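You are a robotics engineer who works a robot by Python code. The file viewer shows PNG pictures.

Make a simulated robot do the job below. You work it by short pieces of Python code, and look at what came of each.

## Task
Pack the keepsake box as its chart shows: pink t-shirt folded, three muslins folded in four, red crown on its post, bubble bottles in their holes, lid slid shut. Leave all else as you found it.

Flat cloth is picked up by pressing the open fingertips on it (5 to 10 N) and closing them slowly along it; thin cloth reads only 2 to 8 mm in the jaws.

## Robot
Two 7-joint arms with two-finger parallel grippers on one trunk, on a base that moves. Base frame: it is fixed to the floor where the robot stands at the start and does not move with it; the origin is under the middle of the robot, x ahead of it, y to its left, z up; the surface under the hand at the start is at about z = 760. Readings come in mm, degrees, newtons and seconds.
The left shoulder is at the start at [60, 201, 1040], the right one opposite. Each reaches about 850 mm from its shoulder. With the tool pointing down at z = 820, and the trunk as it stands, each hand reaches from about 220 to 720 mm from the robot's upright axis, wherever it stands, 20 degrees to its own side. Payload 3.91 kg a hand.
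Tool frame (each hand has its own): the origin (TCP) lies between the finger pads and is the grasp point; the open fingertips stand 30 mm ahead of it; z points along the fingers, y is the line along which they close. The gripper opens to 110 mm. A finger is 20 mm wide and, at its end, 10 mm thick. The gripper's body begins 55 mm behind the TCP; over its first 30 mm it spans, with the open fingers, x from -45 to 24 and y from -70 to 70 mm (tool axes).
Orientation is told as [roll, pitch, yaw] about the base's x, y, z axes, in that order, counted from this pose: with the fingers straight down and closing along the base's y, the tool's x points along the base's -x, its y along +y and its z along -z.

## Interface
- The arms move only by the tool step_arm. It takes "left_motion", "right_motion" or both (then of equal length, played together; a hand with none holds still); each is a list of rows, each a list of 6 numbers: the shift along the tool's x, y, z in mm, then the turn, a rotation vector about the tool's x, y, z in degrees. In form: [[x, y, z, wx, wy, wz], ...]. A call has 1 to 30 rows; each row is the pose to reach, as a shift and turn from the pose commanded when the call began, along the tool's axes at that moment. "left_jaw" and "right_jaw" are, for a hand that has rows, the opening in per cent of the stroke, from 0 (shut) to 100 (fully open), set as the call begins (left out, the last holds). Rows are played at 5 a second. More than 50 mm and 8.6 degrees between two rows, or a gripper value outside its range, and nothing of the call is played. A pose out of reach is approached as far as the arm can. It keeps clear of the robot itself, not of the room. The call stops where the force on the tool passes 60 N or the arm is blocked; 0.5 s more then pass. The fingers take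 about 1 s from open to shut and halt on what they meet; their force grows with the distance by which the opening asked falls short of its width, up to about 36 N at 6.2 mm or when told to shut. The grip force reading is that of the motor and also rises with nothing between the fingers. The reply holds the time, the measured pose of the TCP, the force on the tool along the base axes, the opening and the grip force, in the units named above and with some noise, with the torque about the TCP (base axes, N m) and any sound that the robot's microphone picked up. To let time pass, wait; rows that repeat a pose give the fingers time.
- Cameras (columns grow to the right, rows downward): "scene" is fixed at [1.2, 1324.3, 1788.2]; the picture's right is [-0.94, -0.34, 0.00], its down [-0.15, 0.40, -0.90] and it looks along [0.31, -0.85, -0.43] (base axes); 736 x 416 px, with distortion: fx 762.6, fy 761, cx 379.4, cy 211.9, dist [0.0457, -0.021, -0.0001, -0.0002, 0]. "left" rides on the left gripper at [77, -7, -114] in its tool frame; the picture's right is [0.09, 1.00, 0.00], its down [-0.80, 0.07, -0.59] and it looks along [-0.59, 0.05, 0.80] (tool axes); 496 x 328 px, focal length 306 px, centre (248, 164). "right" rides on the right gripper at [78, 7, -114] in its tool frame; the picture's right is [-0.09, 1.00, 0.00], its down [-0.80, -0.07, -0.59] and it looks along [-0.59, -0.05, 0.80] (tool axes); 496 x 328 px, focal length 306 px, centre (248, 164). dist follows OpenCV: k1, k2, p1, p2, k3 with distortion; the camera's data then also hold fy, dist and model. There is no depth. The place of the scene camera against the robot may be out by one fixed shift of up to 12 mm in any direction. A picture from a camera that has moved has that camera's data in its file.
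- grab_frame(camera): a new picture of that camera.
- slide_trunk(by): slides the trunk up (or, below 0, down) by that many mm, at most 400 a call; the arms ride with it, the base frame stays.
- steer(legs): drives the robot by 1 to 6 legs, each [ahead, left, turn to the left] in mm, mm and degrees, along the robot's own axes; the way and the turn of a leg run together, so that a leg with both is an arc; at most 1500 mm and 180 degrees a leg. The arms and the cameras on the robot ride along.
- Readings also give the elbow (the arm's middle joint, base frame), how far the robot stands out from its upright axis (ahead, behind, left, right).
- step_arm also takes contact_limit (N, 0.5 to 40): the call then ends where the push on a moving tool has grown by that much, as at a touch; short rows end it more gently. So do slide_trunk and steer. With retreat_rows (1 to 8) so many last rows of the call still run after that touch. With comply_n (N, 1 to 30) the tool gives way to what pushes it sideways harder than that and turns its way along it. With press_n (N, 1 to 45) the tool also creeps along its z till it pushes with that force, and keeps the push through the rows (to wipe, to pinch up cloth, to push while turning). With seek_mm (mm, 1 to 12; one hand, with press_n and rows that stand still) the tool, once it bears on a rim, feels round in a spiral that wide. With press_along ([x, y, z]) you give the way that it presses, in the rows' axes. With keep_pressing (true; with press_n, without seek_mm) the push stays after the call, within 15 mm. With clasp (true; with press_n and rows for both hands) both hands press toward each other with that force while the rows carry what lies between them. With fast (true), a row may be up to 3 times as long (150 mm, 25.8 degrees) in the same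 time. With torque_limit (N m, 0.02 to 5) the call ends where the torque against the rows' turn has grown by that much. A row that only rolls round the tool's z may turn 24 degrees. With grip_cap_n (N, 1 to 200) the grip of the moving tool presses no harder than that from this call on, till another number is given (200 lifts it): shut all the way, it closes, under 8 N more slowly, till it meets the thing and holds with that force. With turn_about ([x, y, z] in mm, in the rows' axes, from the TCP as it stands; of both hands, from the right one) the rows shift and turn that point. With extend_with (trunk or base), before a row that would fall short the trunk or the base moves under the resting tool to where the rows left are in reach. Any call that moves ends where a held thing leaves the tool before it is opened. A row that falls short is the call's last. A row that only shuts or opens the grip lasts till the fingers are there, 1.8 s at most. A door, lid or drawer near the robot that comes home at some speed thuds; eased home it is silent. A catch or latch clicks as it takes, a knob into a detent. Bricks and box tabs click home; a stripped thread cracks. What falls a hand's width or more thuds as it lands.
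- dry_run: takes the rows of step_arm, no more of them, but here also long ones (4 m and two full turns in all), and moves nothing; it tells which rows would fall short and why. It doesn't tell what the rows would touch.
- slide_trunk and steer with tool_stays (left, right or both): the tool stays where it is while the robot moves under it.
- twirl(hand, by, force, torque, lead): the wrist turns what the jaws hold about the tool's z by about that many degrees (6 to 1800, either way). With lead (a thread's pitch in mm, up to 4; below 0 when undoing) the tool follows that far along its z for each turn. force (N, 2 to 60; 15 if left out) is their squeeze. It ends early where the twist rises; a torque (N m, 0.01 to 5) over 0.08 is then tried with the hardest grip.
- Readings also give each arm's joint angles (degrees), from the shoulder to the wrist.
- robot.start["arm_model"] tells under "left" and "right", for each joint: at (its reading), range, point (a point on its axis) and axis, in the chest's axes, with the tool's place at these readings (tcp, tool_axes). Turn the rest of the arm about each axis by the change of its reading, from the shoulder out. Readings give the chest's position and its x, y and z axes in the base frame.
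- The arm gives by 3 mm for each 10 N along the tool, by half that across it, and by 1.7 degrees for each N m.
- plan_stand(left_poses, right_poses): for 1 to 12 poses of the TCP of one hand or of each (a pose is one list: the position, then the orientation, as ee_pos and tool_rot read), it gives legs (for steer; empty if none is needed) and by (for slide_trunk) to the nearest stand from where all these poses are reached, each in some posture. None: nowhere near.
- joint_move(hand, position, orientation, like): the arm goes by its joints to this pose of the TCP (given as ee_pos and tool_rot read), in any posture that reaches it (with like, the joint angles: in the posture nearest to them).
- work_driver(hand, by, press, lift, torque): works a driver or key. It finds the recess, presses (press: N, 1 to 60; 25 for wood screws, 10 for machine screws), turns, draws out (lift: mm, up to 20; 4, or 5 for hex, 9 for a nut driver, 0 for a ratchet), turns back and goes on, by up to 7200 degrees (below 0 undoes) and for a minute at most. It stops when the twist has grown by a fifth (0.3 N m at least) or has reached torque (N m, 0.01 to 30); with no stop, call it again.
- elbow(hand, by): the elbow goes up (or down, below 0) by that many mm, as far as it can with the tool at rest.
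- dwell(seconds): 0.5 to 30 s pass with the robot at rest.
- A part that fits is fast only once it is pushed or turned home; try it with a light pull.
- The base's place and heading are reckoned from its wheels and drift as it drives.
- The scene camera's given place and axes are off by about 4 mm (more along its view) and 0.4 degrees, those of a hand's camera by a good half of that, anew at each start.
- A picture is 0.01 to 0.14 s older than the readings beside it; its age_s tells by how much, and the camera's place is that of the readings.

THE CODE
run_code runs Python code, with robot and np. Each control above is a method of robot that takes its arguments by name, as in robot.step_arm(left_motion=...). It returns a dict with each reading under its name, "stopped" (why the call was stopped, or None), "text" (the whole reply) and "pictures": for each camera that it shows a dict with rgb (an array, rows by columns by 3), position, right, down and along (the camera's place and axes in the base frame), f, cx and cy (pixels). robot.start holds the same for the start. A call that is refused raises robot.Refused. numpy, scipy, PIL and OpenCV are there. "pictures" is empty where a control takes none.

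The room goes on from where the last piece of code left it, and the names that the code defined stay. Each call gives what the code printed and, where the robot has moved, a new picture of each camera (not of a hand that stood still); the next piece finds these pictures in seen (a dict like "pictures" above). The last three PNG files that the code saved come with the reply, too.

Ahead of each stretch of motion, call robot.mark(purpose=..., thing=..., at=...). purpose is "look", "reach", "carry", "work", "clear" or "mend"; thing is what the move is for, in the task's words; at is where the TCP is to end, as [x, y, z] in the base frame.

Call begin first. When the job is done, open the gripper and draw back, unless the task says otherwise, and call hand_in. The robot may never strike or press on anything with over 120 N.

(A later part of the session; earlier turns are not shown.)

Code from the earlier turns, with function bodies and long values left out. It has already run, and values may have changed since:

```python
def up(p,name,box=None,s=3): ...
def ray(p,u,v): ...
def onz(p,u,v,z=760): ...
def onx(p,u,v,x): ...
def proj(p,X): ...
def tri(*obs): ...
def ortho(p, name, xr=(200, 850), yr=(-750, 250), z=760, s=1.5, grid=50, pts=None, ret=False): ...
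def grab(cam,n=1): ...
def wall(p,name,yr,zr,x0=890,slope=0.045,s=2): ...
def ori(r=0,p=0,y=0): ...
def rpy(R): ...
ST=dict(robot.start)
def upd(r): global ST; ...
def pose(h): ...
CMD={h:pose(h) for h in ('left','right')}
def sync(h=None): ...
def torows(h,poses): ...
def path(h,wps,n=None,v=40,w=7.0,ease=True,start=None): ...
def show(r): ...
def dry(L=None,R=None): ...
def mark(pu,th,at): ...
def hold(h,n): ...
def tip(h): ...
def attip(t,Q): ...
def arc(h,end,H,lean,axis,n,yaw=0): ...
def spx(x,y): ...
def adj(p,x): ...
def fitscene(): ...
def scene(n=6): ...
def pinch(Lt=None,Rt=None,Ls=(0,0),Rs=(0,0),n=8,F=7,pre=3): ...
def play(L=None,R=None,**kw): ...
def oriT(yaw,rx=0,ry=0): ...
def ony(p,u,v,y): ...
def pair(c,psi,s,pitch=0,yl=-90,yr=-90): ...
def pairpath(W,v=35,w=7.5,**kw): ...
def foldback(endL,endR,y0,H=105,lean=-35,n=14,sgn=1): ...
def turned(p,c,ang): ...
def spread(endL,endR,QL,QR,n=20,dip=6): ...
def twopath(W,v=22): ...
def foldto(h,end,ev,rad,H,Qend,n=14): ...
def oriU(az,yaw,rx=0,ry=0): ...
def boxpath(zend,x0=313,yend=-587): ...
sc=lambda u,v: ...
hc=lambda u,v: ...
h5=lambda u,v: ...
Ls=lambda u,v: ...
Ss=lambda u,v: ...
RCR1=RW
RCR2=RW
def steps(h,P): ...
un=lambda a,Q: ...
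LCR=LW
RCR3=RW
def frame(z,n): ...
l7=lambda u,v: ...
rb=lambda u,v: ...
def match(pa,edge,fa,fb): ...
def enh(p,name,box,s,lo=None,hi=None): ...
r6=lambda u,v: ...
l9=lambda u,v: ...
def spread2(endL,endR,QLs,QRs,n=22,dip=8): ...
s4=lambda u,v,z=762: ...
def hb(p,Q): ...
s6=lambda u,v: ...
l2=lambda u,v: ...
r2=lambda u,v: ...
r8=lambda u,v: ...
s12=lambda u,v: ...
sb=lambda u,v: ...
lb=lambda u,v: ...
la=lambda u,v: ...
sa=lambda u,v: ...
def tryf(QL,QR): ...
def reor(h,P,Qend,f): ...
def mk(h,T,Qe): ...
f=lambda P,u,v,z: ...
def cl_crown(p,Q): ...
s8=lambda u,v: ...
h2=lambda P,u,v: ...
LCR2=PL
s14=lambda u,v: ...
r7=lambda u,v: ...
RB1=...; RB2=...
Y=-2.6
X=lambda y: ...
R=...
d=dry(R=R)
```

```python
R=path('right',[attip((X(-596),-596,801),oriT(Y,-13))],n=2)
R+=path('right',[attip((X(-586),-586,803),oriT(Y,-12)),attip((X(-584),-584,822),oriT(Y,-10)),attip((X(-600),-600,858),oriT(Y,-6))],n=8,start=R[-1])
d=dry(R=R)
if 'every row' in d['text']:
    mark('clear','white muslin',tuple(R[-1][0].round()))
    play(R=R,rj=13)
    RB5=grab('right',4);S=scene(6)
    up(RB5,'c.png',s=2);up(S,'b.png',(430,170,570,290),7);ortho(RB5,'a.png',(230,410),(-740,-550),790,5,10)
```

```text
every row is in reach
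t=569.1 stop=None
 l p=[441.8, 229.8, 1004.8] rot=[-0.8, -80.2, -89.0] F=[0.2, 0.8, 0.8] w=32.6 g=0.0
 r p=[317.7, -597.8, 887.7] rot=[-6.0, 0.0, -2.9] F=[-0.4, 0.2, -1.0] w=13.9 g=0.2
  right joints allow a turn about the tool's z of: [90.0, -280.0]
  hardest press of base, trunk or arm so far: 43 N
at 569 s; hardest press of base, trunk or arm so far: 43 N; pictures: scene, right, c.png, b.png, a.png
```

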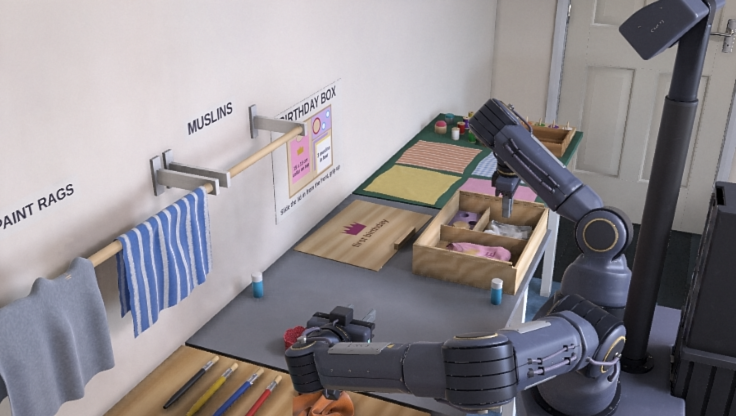

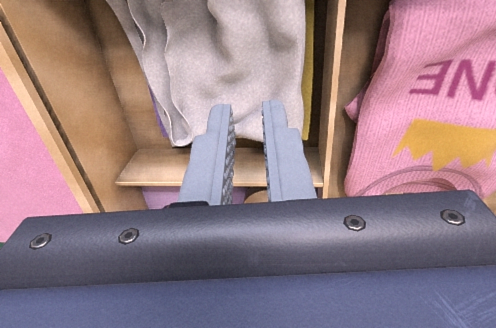

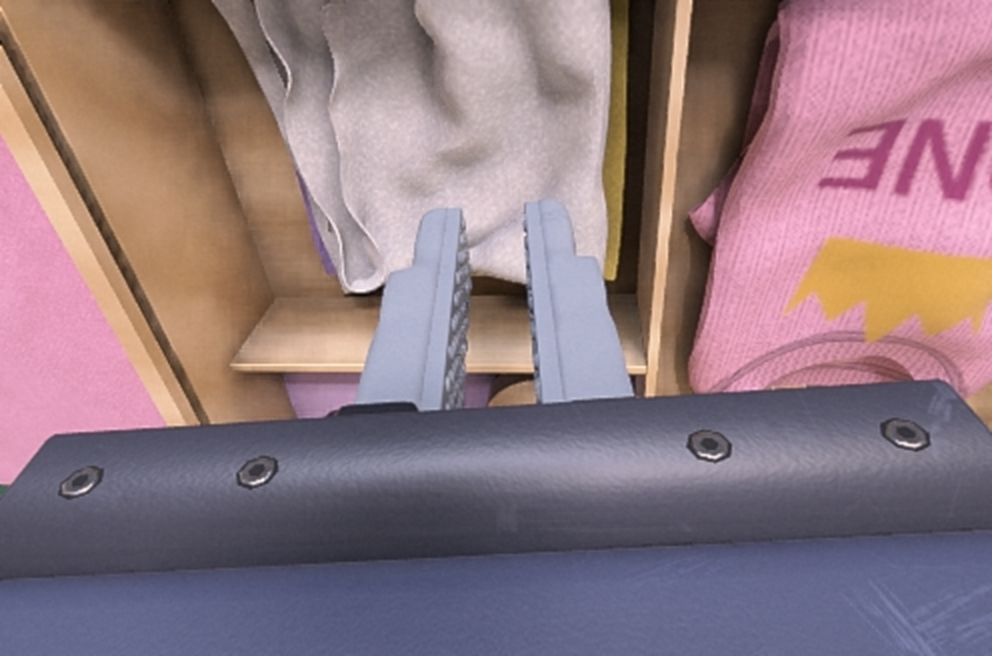

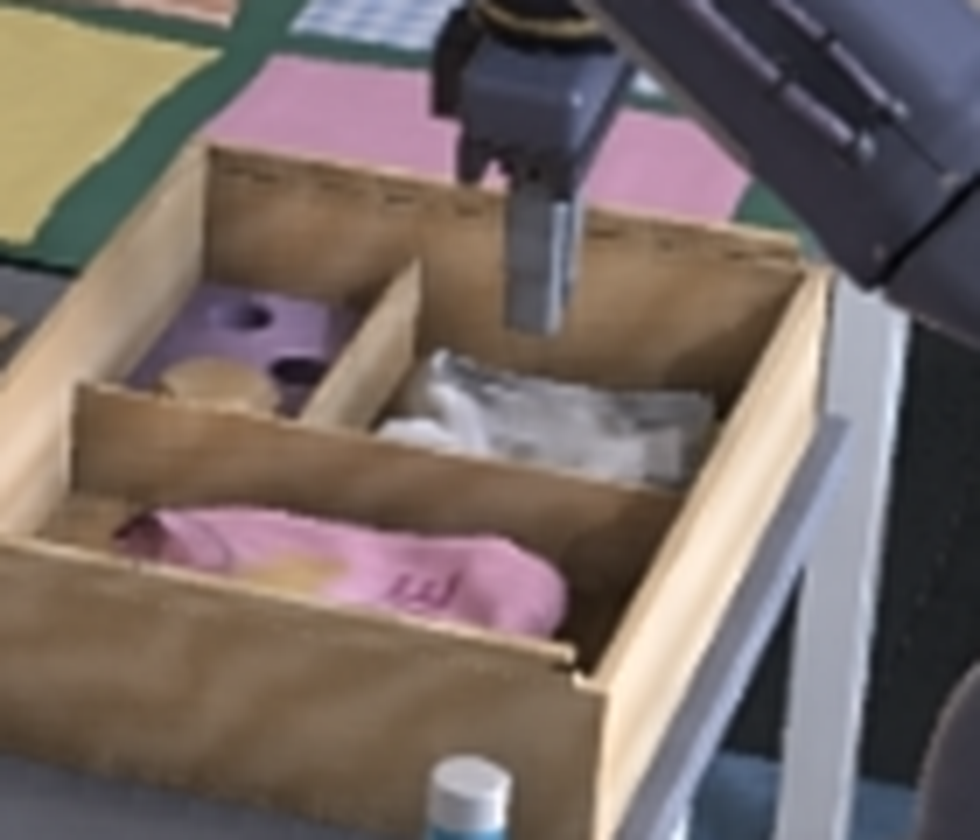

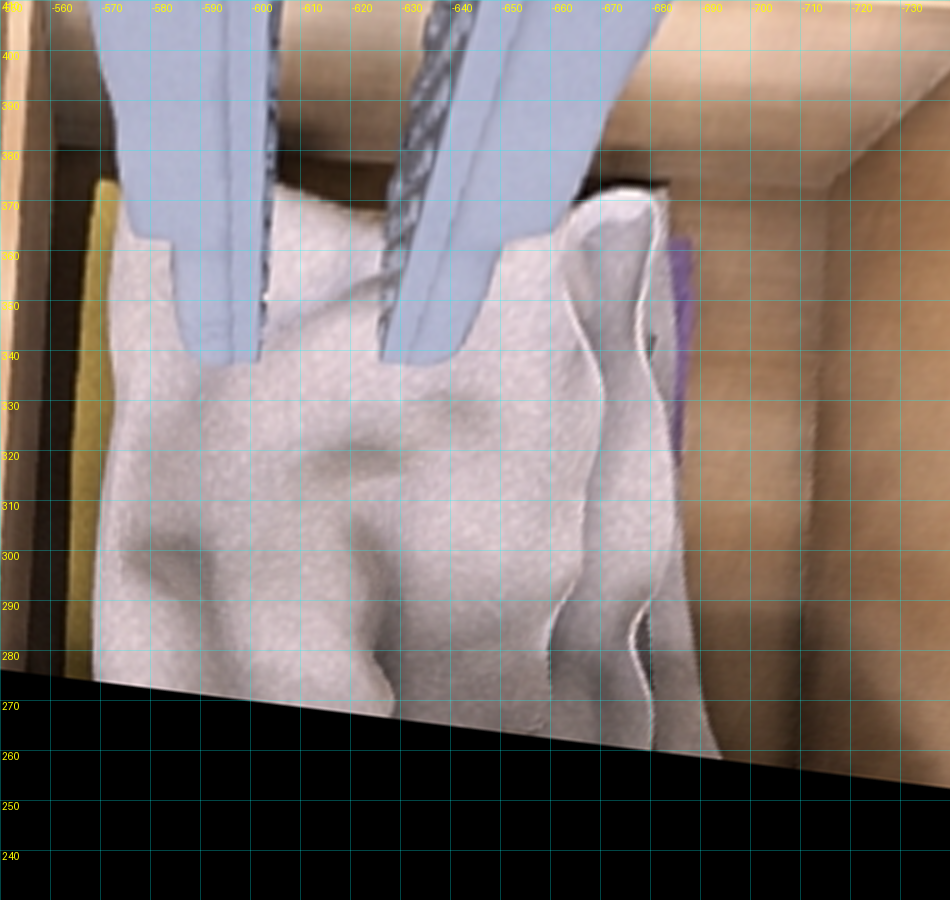

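```python
Q=oriT(Y,0)
R=path('right',[attip((272,-642,825),Q),attip((271,-643,794),Q)],v=22)
d=dry(R=R)
if 'every row' in d['text']:
    mark('mend','white muslin',(270,-672,812))
    play(R=R,rj=0,quiet=True)
    RB6=grab('right',4);up(RB6,'a.png',s=2)
    r=play(R=path('right',[attip((271,-643,774),Q)],n=6,ease=False),contact_limit=1.0)
    print(tip('right'))
    RB7=grab('right',4);up(RB7,'c.png',s=2)
```

```text
every row is in reach
t=572.3 stop=stopped in row 6 (right hand): the force on the tool changed by as much as was asked; the commanded pose now lies on the row's line, as far along as the tool got
 l p=[442.1, 228.6, 1004.2] rot=[-0.8, -80.2, -89.0] F=[0.2, 0.4, 0.8] w=32.6 g=0.0
 r p=[271.6, -643.4, 811.8] rot=[0.4, -0.1, -2.9] F=[-0.4, 0.1, 0.1] w=0.0 g=20.7
  right joints allow a turn about the tool's z of: [90.0, -280.0]
  hardest press of base, trunk or arm so far: 43 N
  stopped in row 6 (right hand): the force on the tool changed by as much as was asked; the commanded pose now lies on the row's line, as far along as the tool got
[ 271.7 -643.2  781.8]
at 572 s; hardest press of base, trunk or arm so far: 43 N; pictures: scene, right, a.png, c.png
```

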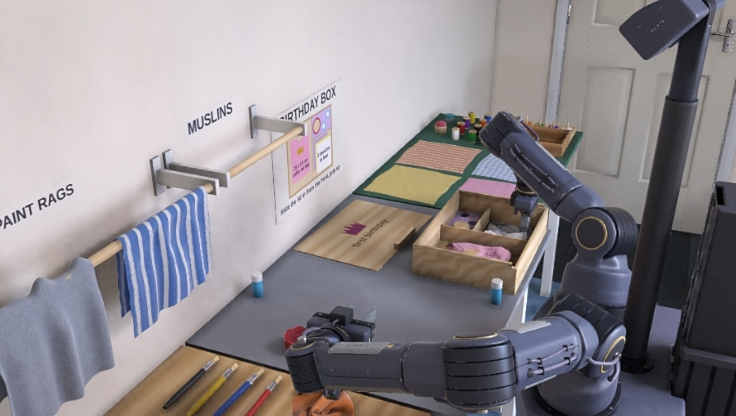

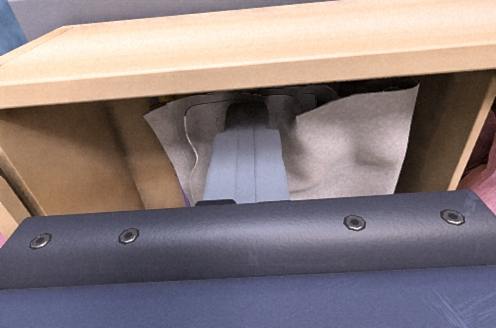

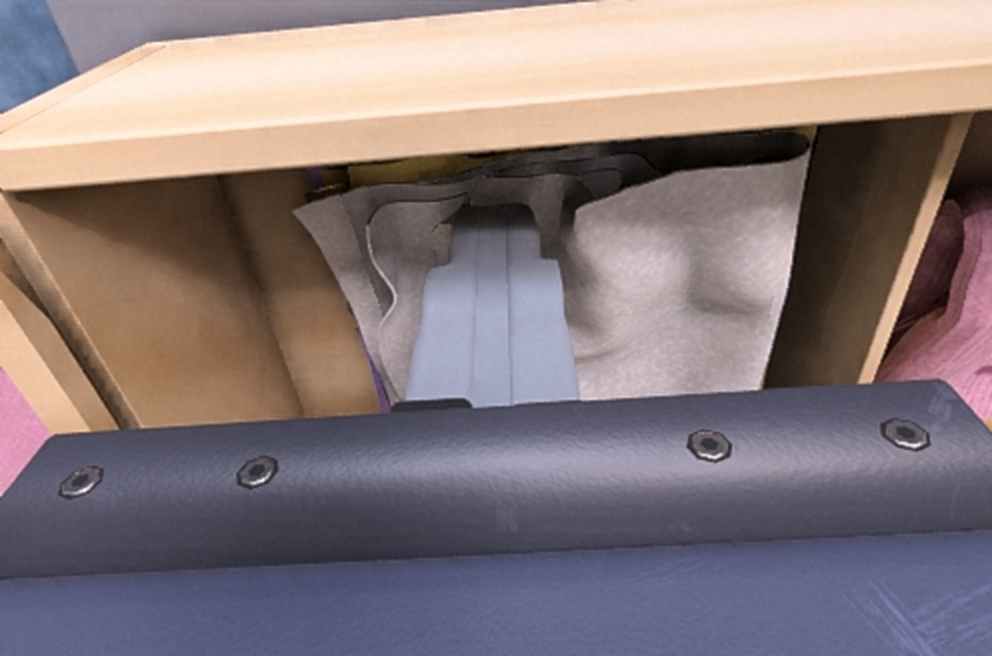

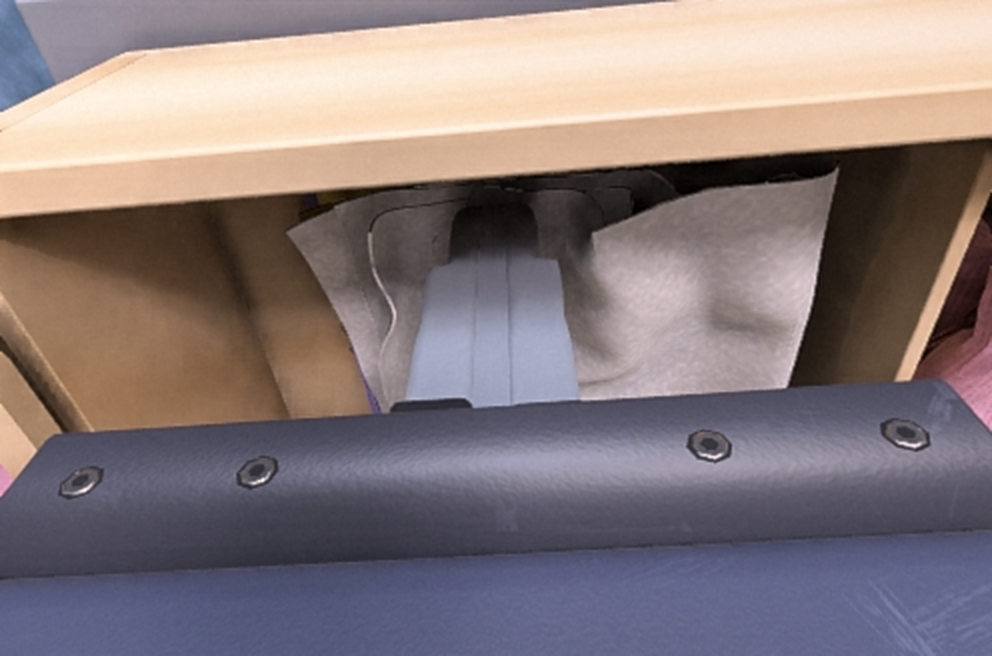

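```python
t0=tip('right')
R=path('right',[attip(t0+[-1,-28,-1],Q)],n=7)
play(R=R)
RB8=grab('right',4);up(RB8,'c.png',s=2)
```

```text
t=574.0 stop=None
 l p=[442.1, 228.6, 1004.2] rot=[-0.9, -80.2, -89.0] F=[0.0, 0.5, 1.0] w=32.6 g=0.0
 r p=[270.5, -670.8, 810.9] rot=[-0.1, 0.2, -2.4] F=[-0.2, 0.5, -0.4] w=0.0 g=20.9
  right joints allow a turn about the tool's z of: [90.0, -270.0]
  hardest press of base, trunk or arm so far: 43 N
at 574 s; hardest press of base, trunk or arm so far: 43 N; pictures: scene, right, c.png
```

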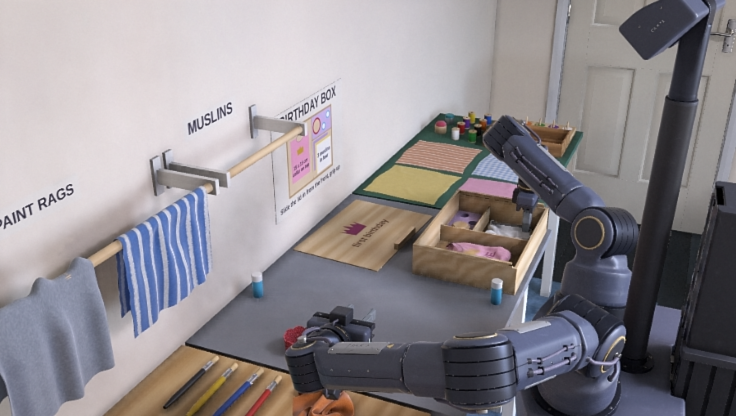

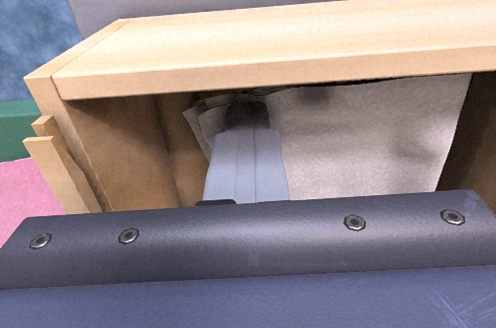

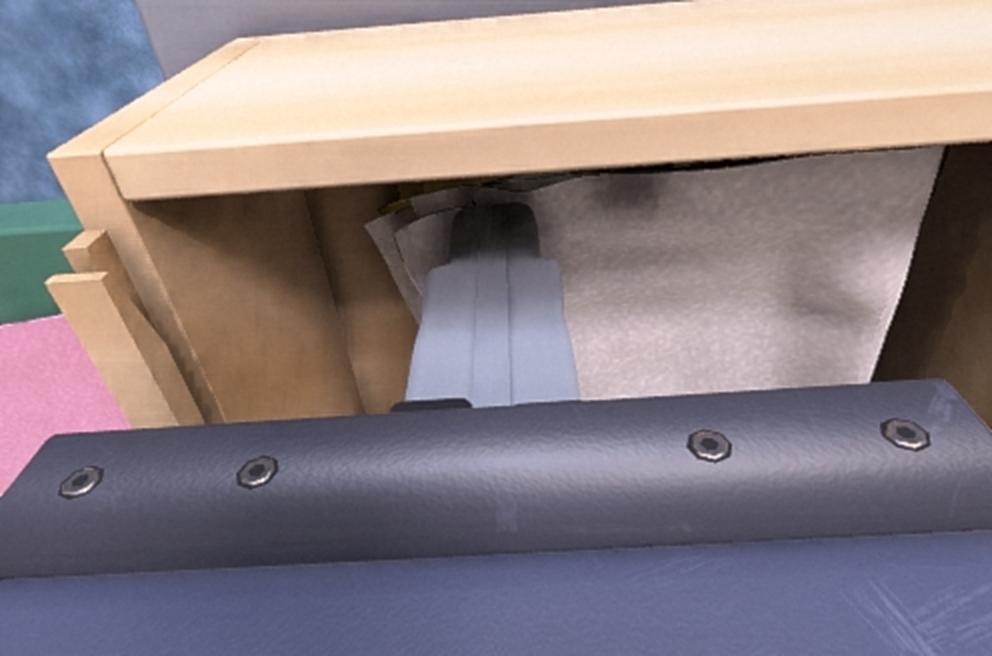

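```python
t0=tip('right')
R=path('right',[attip(t0+[1,0,35],Q),attip((295,-655,880),Q)],v=30)
mark('clear','white muslin',tuple(R[-1][0].round()))
play(R=R,quiet=True)
RB9=grab('right',6);ortho(RB9,'a.png',(230,410),(-740,-550),786,5,10)
mark('reach','red crown',(640,58,815))
R=path('right',[attip((395,-620,905),Q)],v=35)
play(R=R,rj=76)
RB10=grab('right',8);up(RB10,'c.png',s=2);S=scene(8);up(S,'b.png',(400,170,570,300),6)
```

```text
t=577.6 stop=None
 l p=[442.1, 228.7, 1004.2] rot=[-0.8, -80.2, -89.0] F=[0.1, 0.6, 1.1] w=32.6 g=0.1
 r p=[394.6, -619.7, 934.6] rot=[-0.3, 0.0, -2.4] F=[-0.2, 0.4, -0.7] w=84.0 g=0.0
  right joints allow a turn about the tool's z of: [70.0, -290.0]
  hardest press of base, trunk or arm so far: 43 N
at 578 s; hardest press of base, trunk or arm so far: 43 N; pictures: scene, right, a.png, c.png, b.png
```

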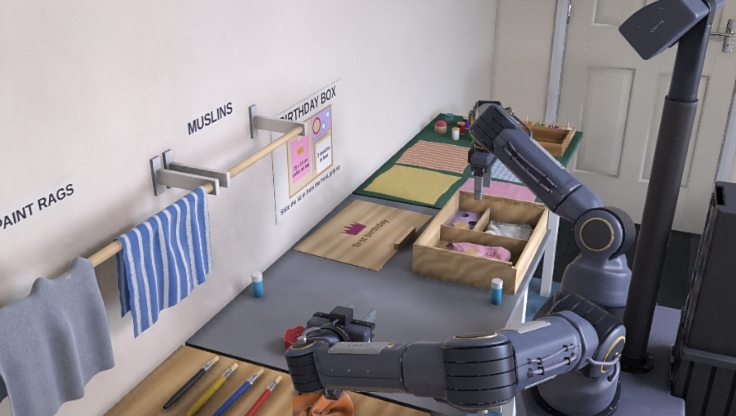

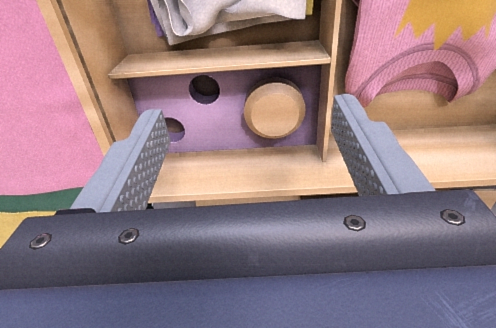

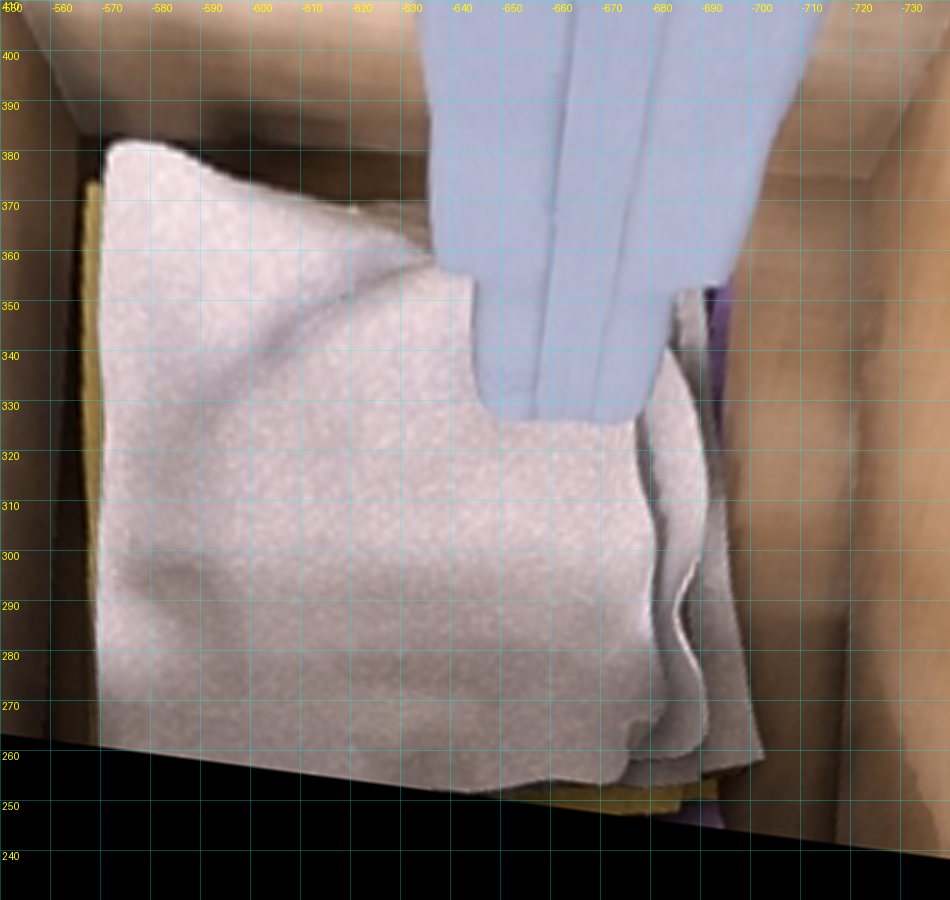

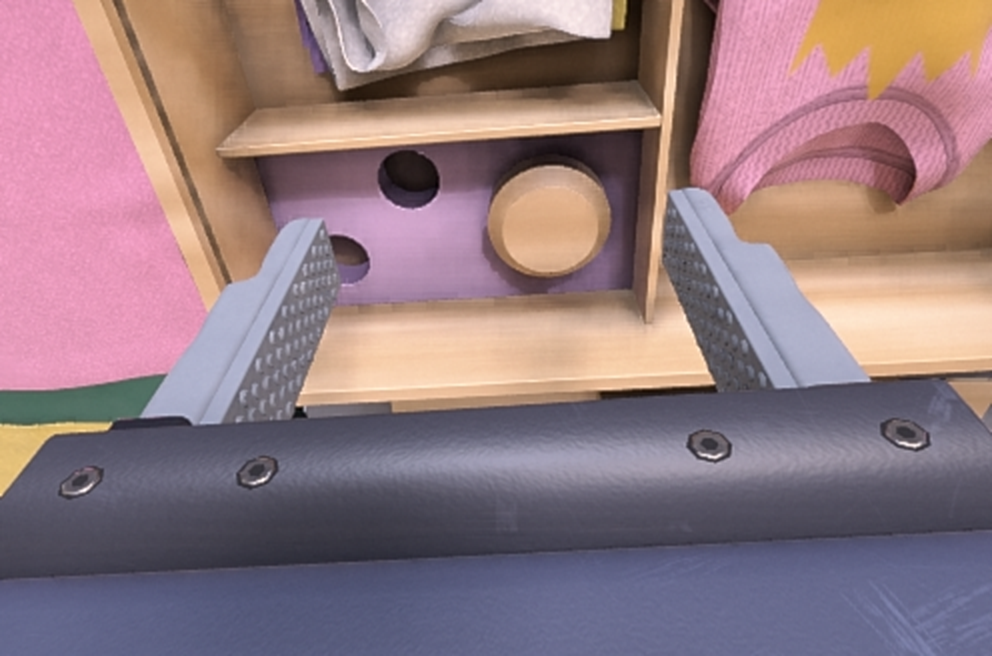

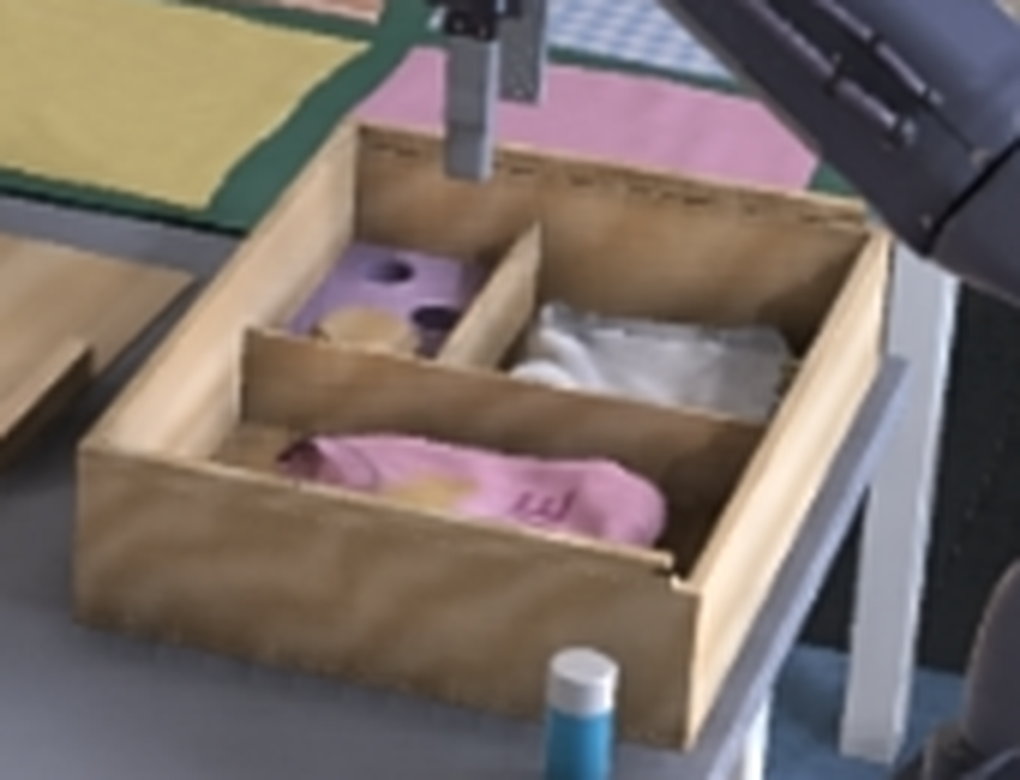

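```python
up(RB10,'a.png',(140,55,330,165),6);up(RB1,'c.png',(330,100,496,195),7)
print(RB1['position'],RB10['position'])
```

```text
[ 227.8 -715.2 1121.5] [ 316.6 -610.2 1048.5]
at 578 s; hardest press of base, trunk or arm so far: 43 N; pictures: a.png, c.png
```

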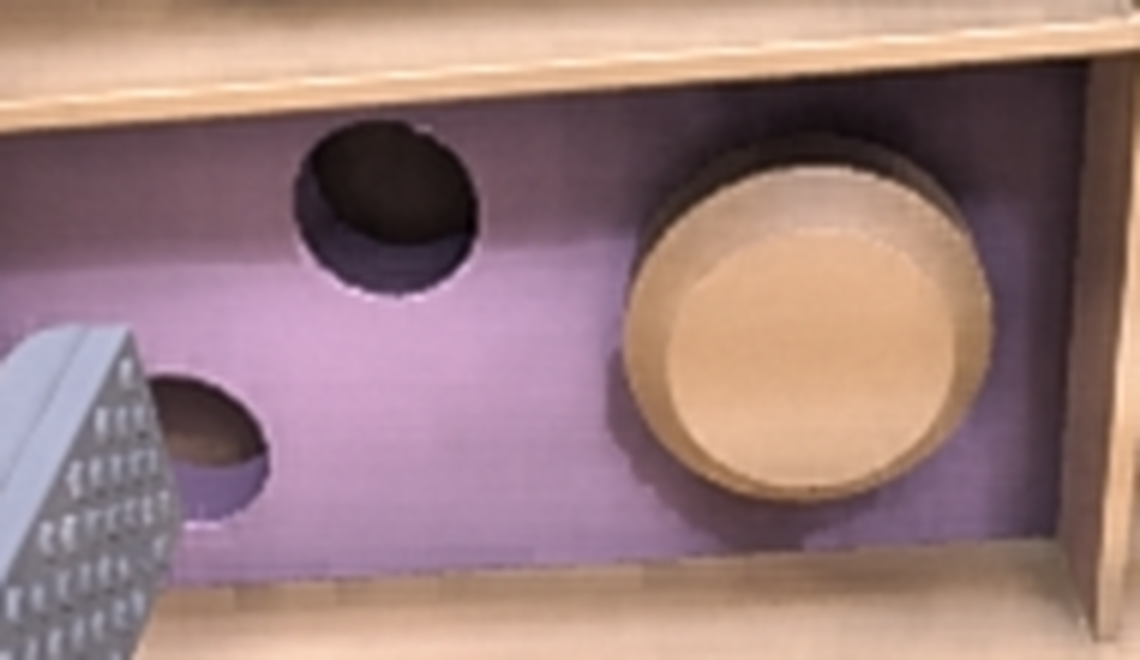

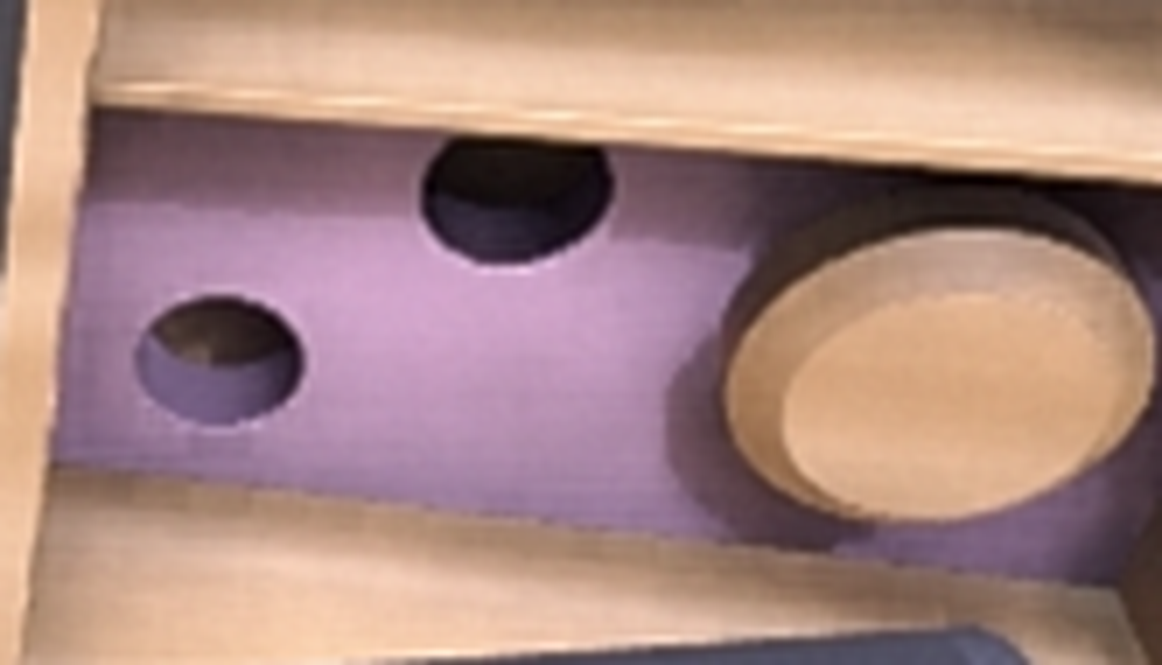

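```python
from scipy.optimize import least_squares
a6=lambda u,v:(RB10,140+u/6-5/12,55+v/6-5/12); c7=lambda u,v:(RB1,330+u/7-3/7,100+v/7-3/7)
def fitc(P,x0,zfix=None):
    def res(q):
        z=q[2] if zfix is None else zfix
        return [np.hypot(*(onz(*p,z)[:2]-q[:2]))-q[3] for p in P]+[0.001*(q[2]-x0[2])]
    s=least_squares(res,x0);return s.x.round(1),np.round(np.std(s.fun),2)
H1=[a6(*p) for p in ((295,205),(385,120),(481,210),(392,296),(320,145),(450,142),(455,272),(322,270))]+[c7(*p) for p in ((420,195),(505,265),(614,185),(580,238),(445,245),(445,150),(605,152))]
H2=[a6(*p) for p in ((165,375),(225,390),(270,455),(250,505),(200,522))]+[c7(*p) for p in ((136,360),(220,294),(305,358),(220,426),(160,315),(280,312),(282,405),(158,405))]
PT=[a6(*p) for p in ((667,360),(812,228),(955,358),(810,487),(708,268),(915,265),(915,448),(708,452))]+[c7(*p) for p in ((783,415),(975,292),(1120,385),(900,520),(850,320),(1080,315),(1060,475),(815,485))]
PS=[a6(*p) for p in ((624,335),(812,165),(993,328),(808,502),(678,218),(942,212),(940,450),(678,455))]+[c7(*p) for p in ((724,392),(975,227),(1155,355),(800,280),(1105,265),(765,480))]
for nm,P,x0 in (('H1',H1,[420,-660,785,14]),('H2',H2,[458,-700,785,14]),('post top',PT,[450,-608,810,22]),('post shoulder',PS,[450,-608,805,28])): print(nm,*fitc(P,x0))
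PB=[a6(*p) for p in ((812,132),(720,152),(900,155),(660,205),(955,205))]+[c7(*p) for p in ((970,185),(860,205),(1070,205),(770,262))]
print('post base',*fitc(PB,[450,-608,785,28]))
HB=[a6(*p) for p in ((310,170),(340,222),(400,246),(465,232))]+[a6(*p) for p in ((200,466),(255,458))][:0]+[c7(*p) for p in ((445,180),(500,203),(580,190))]
print('hole bottom',*fitc(HB,[420,-660,768,14]))
s6b=lambda u,v:(S,400+u/6-5/12,170+v/6-5/12)
print(onz(*s6b(390,270),785),onz(*s6b(437,320),785),onz(*s6b(365,330),808))
```

```text
H1 [ 419.8 -664.7  788.7   13.8] 0.31
H2 [ 455.9 -706.6  788.8   14. ] 0.13
post top [ 442.2 -604.6  809.9   21. ] 0.33
post shoulder [ 443.2 -604.5  801.7   27.5] 0.2
post base [ 439.8 -604.5  793.    26.1] 0.24
hole bottom [ 416.3 -663.   771.8   16.3] 0.66
[ 455.9 -703.8  785. ] [ 420.5 -656.4  785. ] [ 440.8 -588.7  808. ]
at 578 s; hardest press of base, trunk or arm so far: 43 N; pictures: none, as the robot has not moved
```

```python
up(LCR2,'a.png',(350,0,496,175),6)
for nm in ('RCR1','RCR2','RCR3','LCR','RCR4'):
    P=globals()[nm];print(nm,P['position'],np.round(proj(P,np.array([642,59,785.]))))
from PIL import Image
ims=[]
for nm in ('RCR1','RCR2','RCR3','LCR'):
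    P=globals()[nm];u,v=proj(P,np.array([642,59,785.]))[:2];u=int(u);v=int(v)
    ims.append(Image.fromarray(np.asarray(P['rgb']).astype('uint8')).crop((u-75,v-75,u+75,v+75)).resize((600,600),Image.BICUBIC));print(nm,u-75,v-75)
W=Image.new('RGB',(1200,1200))
for i,im in enumerate(ims): W.paste(im,(600*(i%2),600*(i//2)))
W.save('c.png')
```

```text
RCR1 [ 478.7  -65.8 1204.1] [349. 140.]
RCR2 [ 476.2 -177.7  945.1] [377. 169.]
RCR3 [ 567.2 -132.6  956.7] [144. 216.]
LCR [562.4 139.3 958. ] [412.  98.]
RCR4 [ 584.9 -156.2  935.9] [153. 237.]
RCR1 273 64
RCR2 301 93
RCR3 69 141
LCR 336 23
at 578 s; hardest press of base, trunk or arm so far: 43 N; pictures: a.png, c.png
```

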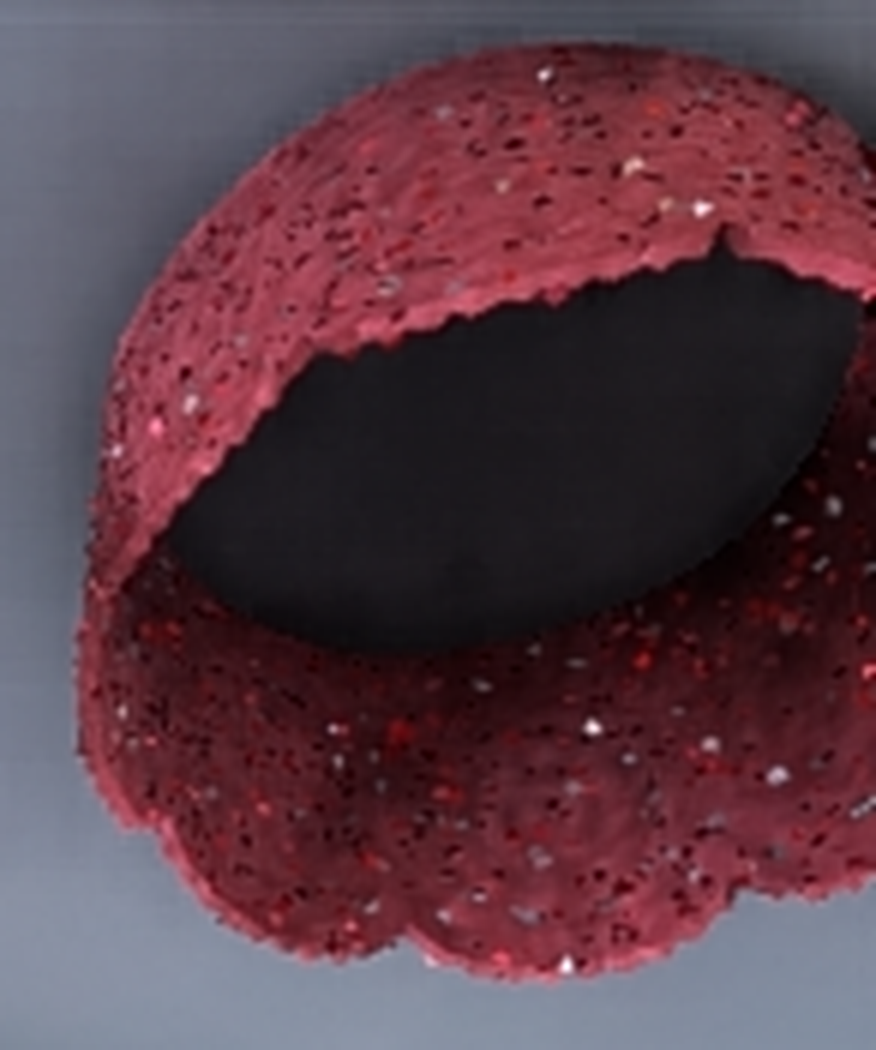

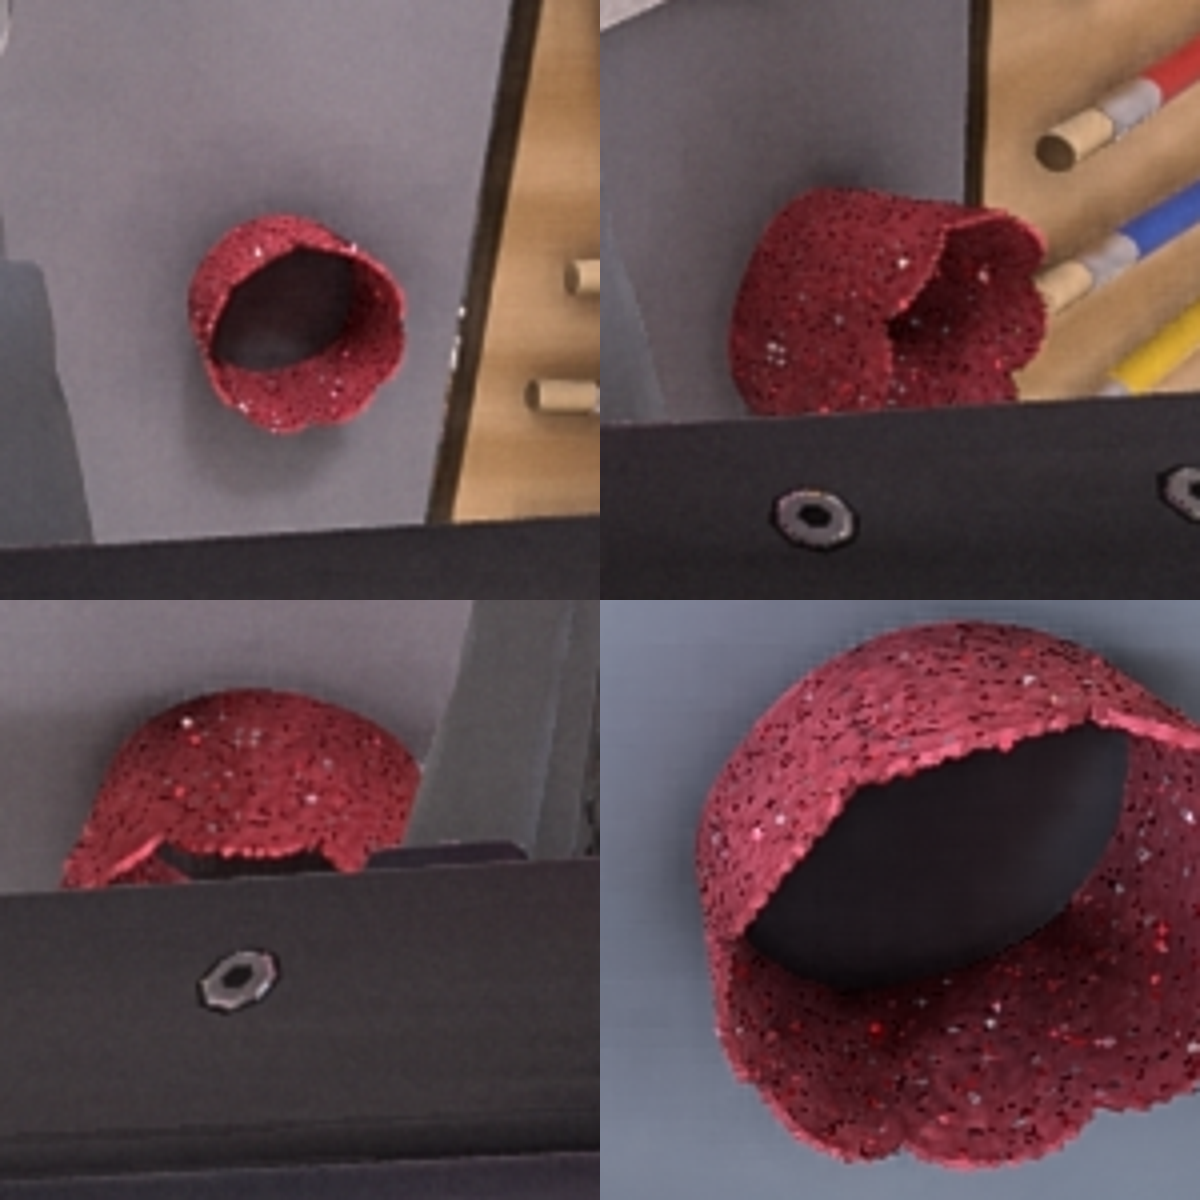

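```python
l6=lambda u,v:(LCR2,350+u/6-5/12,v/6-5/12)
q1=lambda u,v:(RCR1,273+u/4-.375,64+v/4-.375);q2=lambda u,v:(RCR2,301+(u-600)/4-.375,93+v/4-.375);q3=lambda u,v:(RCR3,69+u/4-.375,141+(v-600)/4-.375);q4=lambda u,v:(LCR,336+(u-600)/4-.375,23+(v-600)/4-.375)
OB=[l6(*p) for p in ((130,325),(200,222),(300,130),(430,65),(570,42),(720,58),(830,115))]+[q4(*p) for p in ((705,810),(770,700),(870,635),(970,620),(1080,650))]
OBr=[q1(*p) for p in ((190,295),(210,248),(250,220),(295,214))]+[q2(*p) for p in ((730,340),(745,275),(790,205))]+[q3(*p) for p in ((135,730),(200,695),(270,688),(350,708),(410,750))]
print('outer foot L',*fitc(OB,[642,59,760,32],760));print('outer foot R',*fitc(OBr,[642,59,760,32],760))
IB=[l6(*p) for p in ((175,555),(260,625),(400,652),(550,625),(700,565),(810,460),(862,330))]+[q4(*p) for p in ((760,945),(850,988),(970,965),(1075,895),(1125,790))]
print('inner foot L',*fitc(IB,[642,59,760,30],760))
IBr=[q1(*p) for p in ((220,362),(260,370),(310,358),(345,325),(355,280))]
print('inner foot R',*fitc(IBr,[642,59,760,30],760))
print('notches',tri(l6(722,228),q4(1090,708)),tri(l6(315,350),q4(855,785)),tri(l6(405,935),q4(905,1145)),tri(l6(740,885),q4(1090,1112)))
print('peaks',tri(l6(570,980),q4(1000,1167)),tri(l6(320,962),q4(850,1162)))
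print(onz(*l6(722,228),797),onz(*l6(315,350),797),onz(*l6(405,935),797),onz(*l6(740,885),797))
```

```text
outer foot L [648.4  60.6 760.   31.9] 0.35
outer foot R [649.6  56.5 760.   34.5] 0.6
inner foot L [649.4  60.6 760.   29.7] 0.48
inner foot R [646.2  53.3 760.   32. ] 0.4
notches (array([645.8,  93.1, 797.8]), [0.1, 0.1]) (array([625.4,  77.9, 792.4]), [0.1, 0.1]) (array([653. ,  26.4, 798.8]), [0.2, 0.2]) (array([682.2,  31.2, 788.6]), [0.3, 0.3])
peaks (array([668. ,  25.3, 799.3]), [0.0, 0.0]) (array([647.7,  20. , 797.3]), [0.2, 0.2])
[646.1  92.8 797. ] [624.   80.2 797. ] [653.6  25.1 797. ] [676.5  37.9 797. ]
at 578 s; hardest press of base, trunk or arm so far: 43 N; pictures: none, as the robot has not moved
```

```python
print('div junction top', tri(h2(RB10,660,124),h2(RB5,646,372)), tri(h2(RB10,218,155),h2(RB5,231,368),h2(RB1,686,228)))
print('left div end top',onz(*h2(RB10,649,322),813),tri(h2(RB10,649,322),s6b(245,330)))
print('left div foot',onz(*a6(1085,65),788.5),onz(*a6(1058,535),788.5),'back wall foot',onz(*a6(200,588),788.5),onz(*c7(50,462),788.5),onz(*c7(1115,588),788.5))
print('back wall top',onz(*h2(RB10,300,398),845),onz(*h2(RB10,700,372),845),onz(*h2(RB10,300,406),845))
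```

```text
div junction top (array([ 398.9, -560. ,  817.9]), [0.3, 0.3]) (array([ 388.3, -729.3,  818.6]), [0.3, 0.6, 0.5])
left div end top [ 494.6 -562.   813. ] (array([ 493.7, -561.9,  812.5]), [1.0, 1.0])
left div foot [ 411.3 -561.7  788.5] [ 490.7 -565.6  788.5] back wall foot [ 482.7 -711.5  788.5] [ 481.2 -734.7  788.5] [ 490.9 -565.   788.5]
back wall top [ 493.1 -724.3  845. ] [ 500.4 -546.1  845. ] [ 497.9 -725.9  845. ]
at 578 s; hardest press of base, trunk or arm so far: 43 N; pictures: none, as the robot has not moved
```

```python
QC=oriU(20,0,0,-11)
R=path('right',[attip((470,-450,925),oriU(3,0,0,-3)),attip((615,-20,880),oriU(18,0,0,-10)),attip((641,52,835),QC)],v=44)
R2=path('right',[attip((648,58,787),QC)],n=4,start=R[-1])
d=dry(R=R+R2);print(len(R),steps('right',R))
if 'every row' in d['text']:
    mark('reach','red crown',tuple(R2[-1][0].round()))
    play(R=R)
    PR=grab('right',6);up(PR,'c.png',(110,0,390,200),4)
```

```text
every row is in reach
18 (np.float64(42.833365679538645), np.float64(1.5624725200194807))
t=581.6 stop=None
 l p=[441.6, 229.6, 1004.2] rot=[-0.7, -80.2, -89.1] F=[-0.3, 0.6, 1.0] w=32.6 g=0.1
 r p=[633.3, 50.3, 862.0] rot=[-0.3, -10.7, 20.2] F=[0.0, 0.3, -0.6] w=84.0 g=0.1
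  right joints allow a turn about the tool's z of: [10.0, -340.0]
  hardest press of base, trunk or arm so far: 43 N
at 582 s; hardest press of base, trunk or arm so far: 43 N; pictures: scene, right, c.png
```

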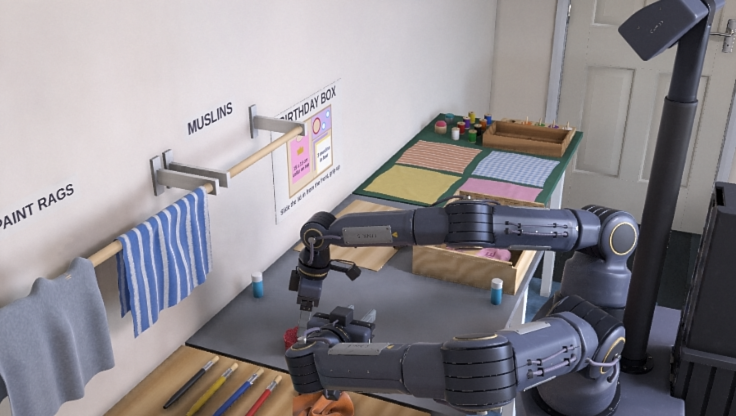

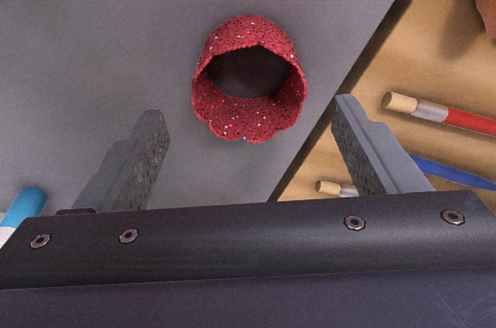

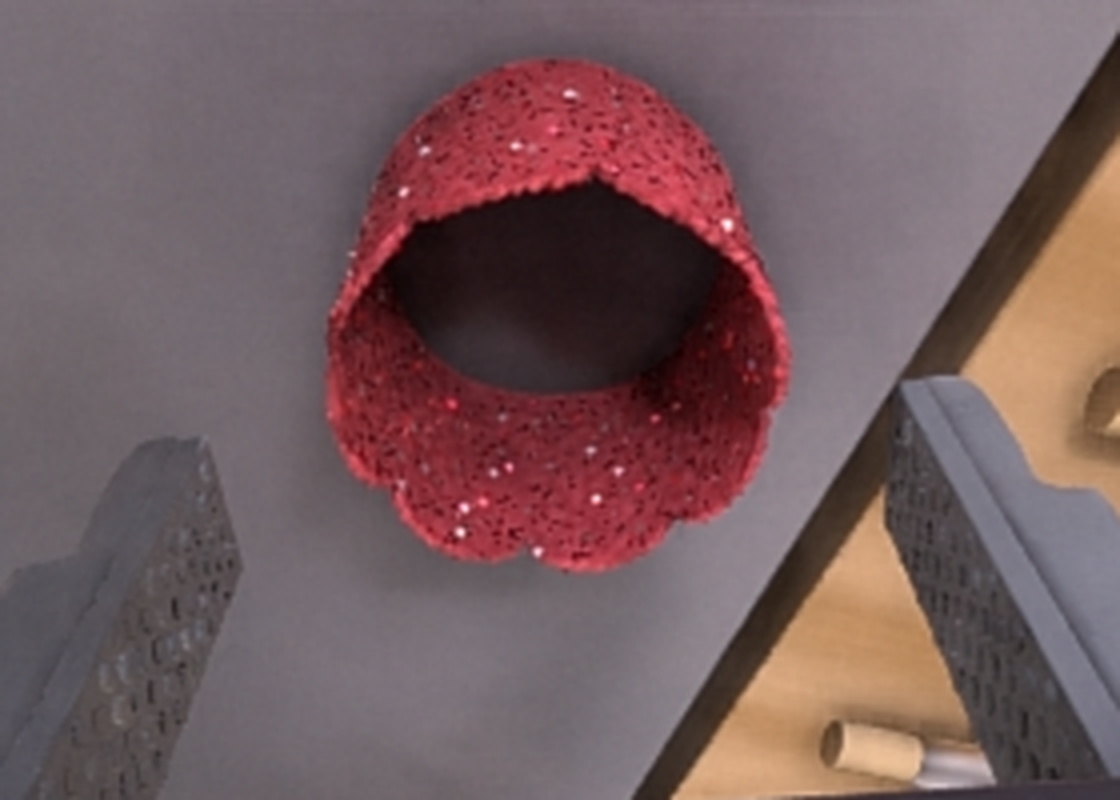

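```python
PC1=PR
p4=lambda u,v:(PC1,110+u/4-.375,v/4-.375)
print('outer foot',*fitc([p4(*p) for p in ((375,185),(415,120),(480,73),(555,58),(630,72),(695,120),(730,180))],[648,58,760,32],760))
print('inner foot',*fitc([p4(*p) for p in ((388,280),(420,335),(480,380),(560,394),(635,378),(690,330),(722,275))],[648,58,760,32],760))
for z in (795,798,801): print('notch',z,*fitc([p4(*p) for p in ((595,175),(412,222),(330,345),(392,488),(527,548),(675,522),(778,408),(755,255))],[648,58,z,32],z))
def tooly(P,u,v,zt=30,h='right'):
    p,Q=pose(h);o=Q.inv().apply(np.array(P['position'])-p)
    d=onz(P,u,v,0)-np.array(P['position']);d=Q.inv().apply(d);t=(zt-o[2])/d[2];return (o+t*d).round(1)
print('finger corners',tooly(*p4(205,437)),tooly(*p4(242,560)),tooly(*p4(900,382)),tooly(*p4(884,515)),ST['right_grip_width'])
print(pose('right')[0],CMD['right'][0])
```

```text
outer foot [643.3  53.3 760.   32.3] 0.13
inner foot [643.7  53.5 760.   30.3] 0.23
notch 795 [647.4  55.  795.   35.5] 0.48
notch 798 [645.4  54.4 798.   34.9] 0.47
notch 801 [643.4  53.8 801.   34.2] 0.47
finger corners [ 11.9 -45.2  30. ] [ -6.9 -44.9  30. ] [11.6 43.7 30. ] [-7.6 43.1 30. ] 84.0
[633.3  50.3 862. ] [633.3  50.3 862. ]
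at 582 s; hardest press of base, trunk or arm so far: 43 N; pictures: none, as the robot has not moved
```

```python
R=path('right',[attip((645,55,812),QC),attip((645.5,55.2,788),QC)],n=5)
d=dry(R=R)
if 'every row' in d['text']:
    play(R=R,quiet=True)
    PR=grab('right',4);up(PR,'a.png',(110,0,390,200),4)
    play(R=hold('right',1),rj=0,grip_cap_n=3)
    PC2=grab('right',6);up(PC2,'c.png',(110,0,390,200),4)
```

```text
every row is in reach
t=585.2 stop=None
 l p=[441.7, 229.7, 1004.1] rot=[-0.8, -80.3, -89.0] F=[-0.1, 0.4, 0.9] w=32.6 g=0.0
 r p=[640.4, 53.9, 817.9] rot=[-0.2, -10.9, 20.3] F=[-0.4, 0.3, -0.9] w=67.0 g=1.9
  left_mean force: [-0.2, 0.47, 0.8]
  right_mean force: [-0.34, 0.31, -0.8]
  right joints allow a turn about the tool's z of: [10.0, -350.0]
  hardest press of base, trunk or arm so far: 43 N
at 585 s; hardest press of base, trunk or arm so far: 43 N; pictures: scene, right, a.png, c.png
```

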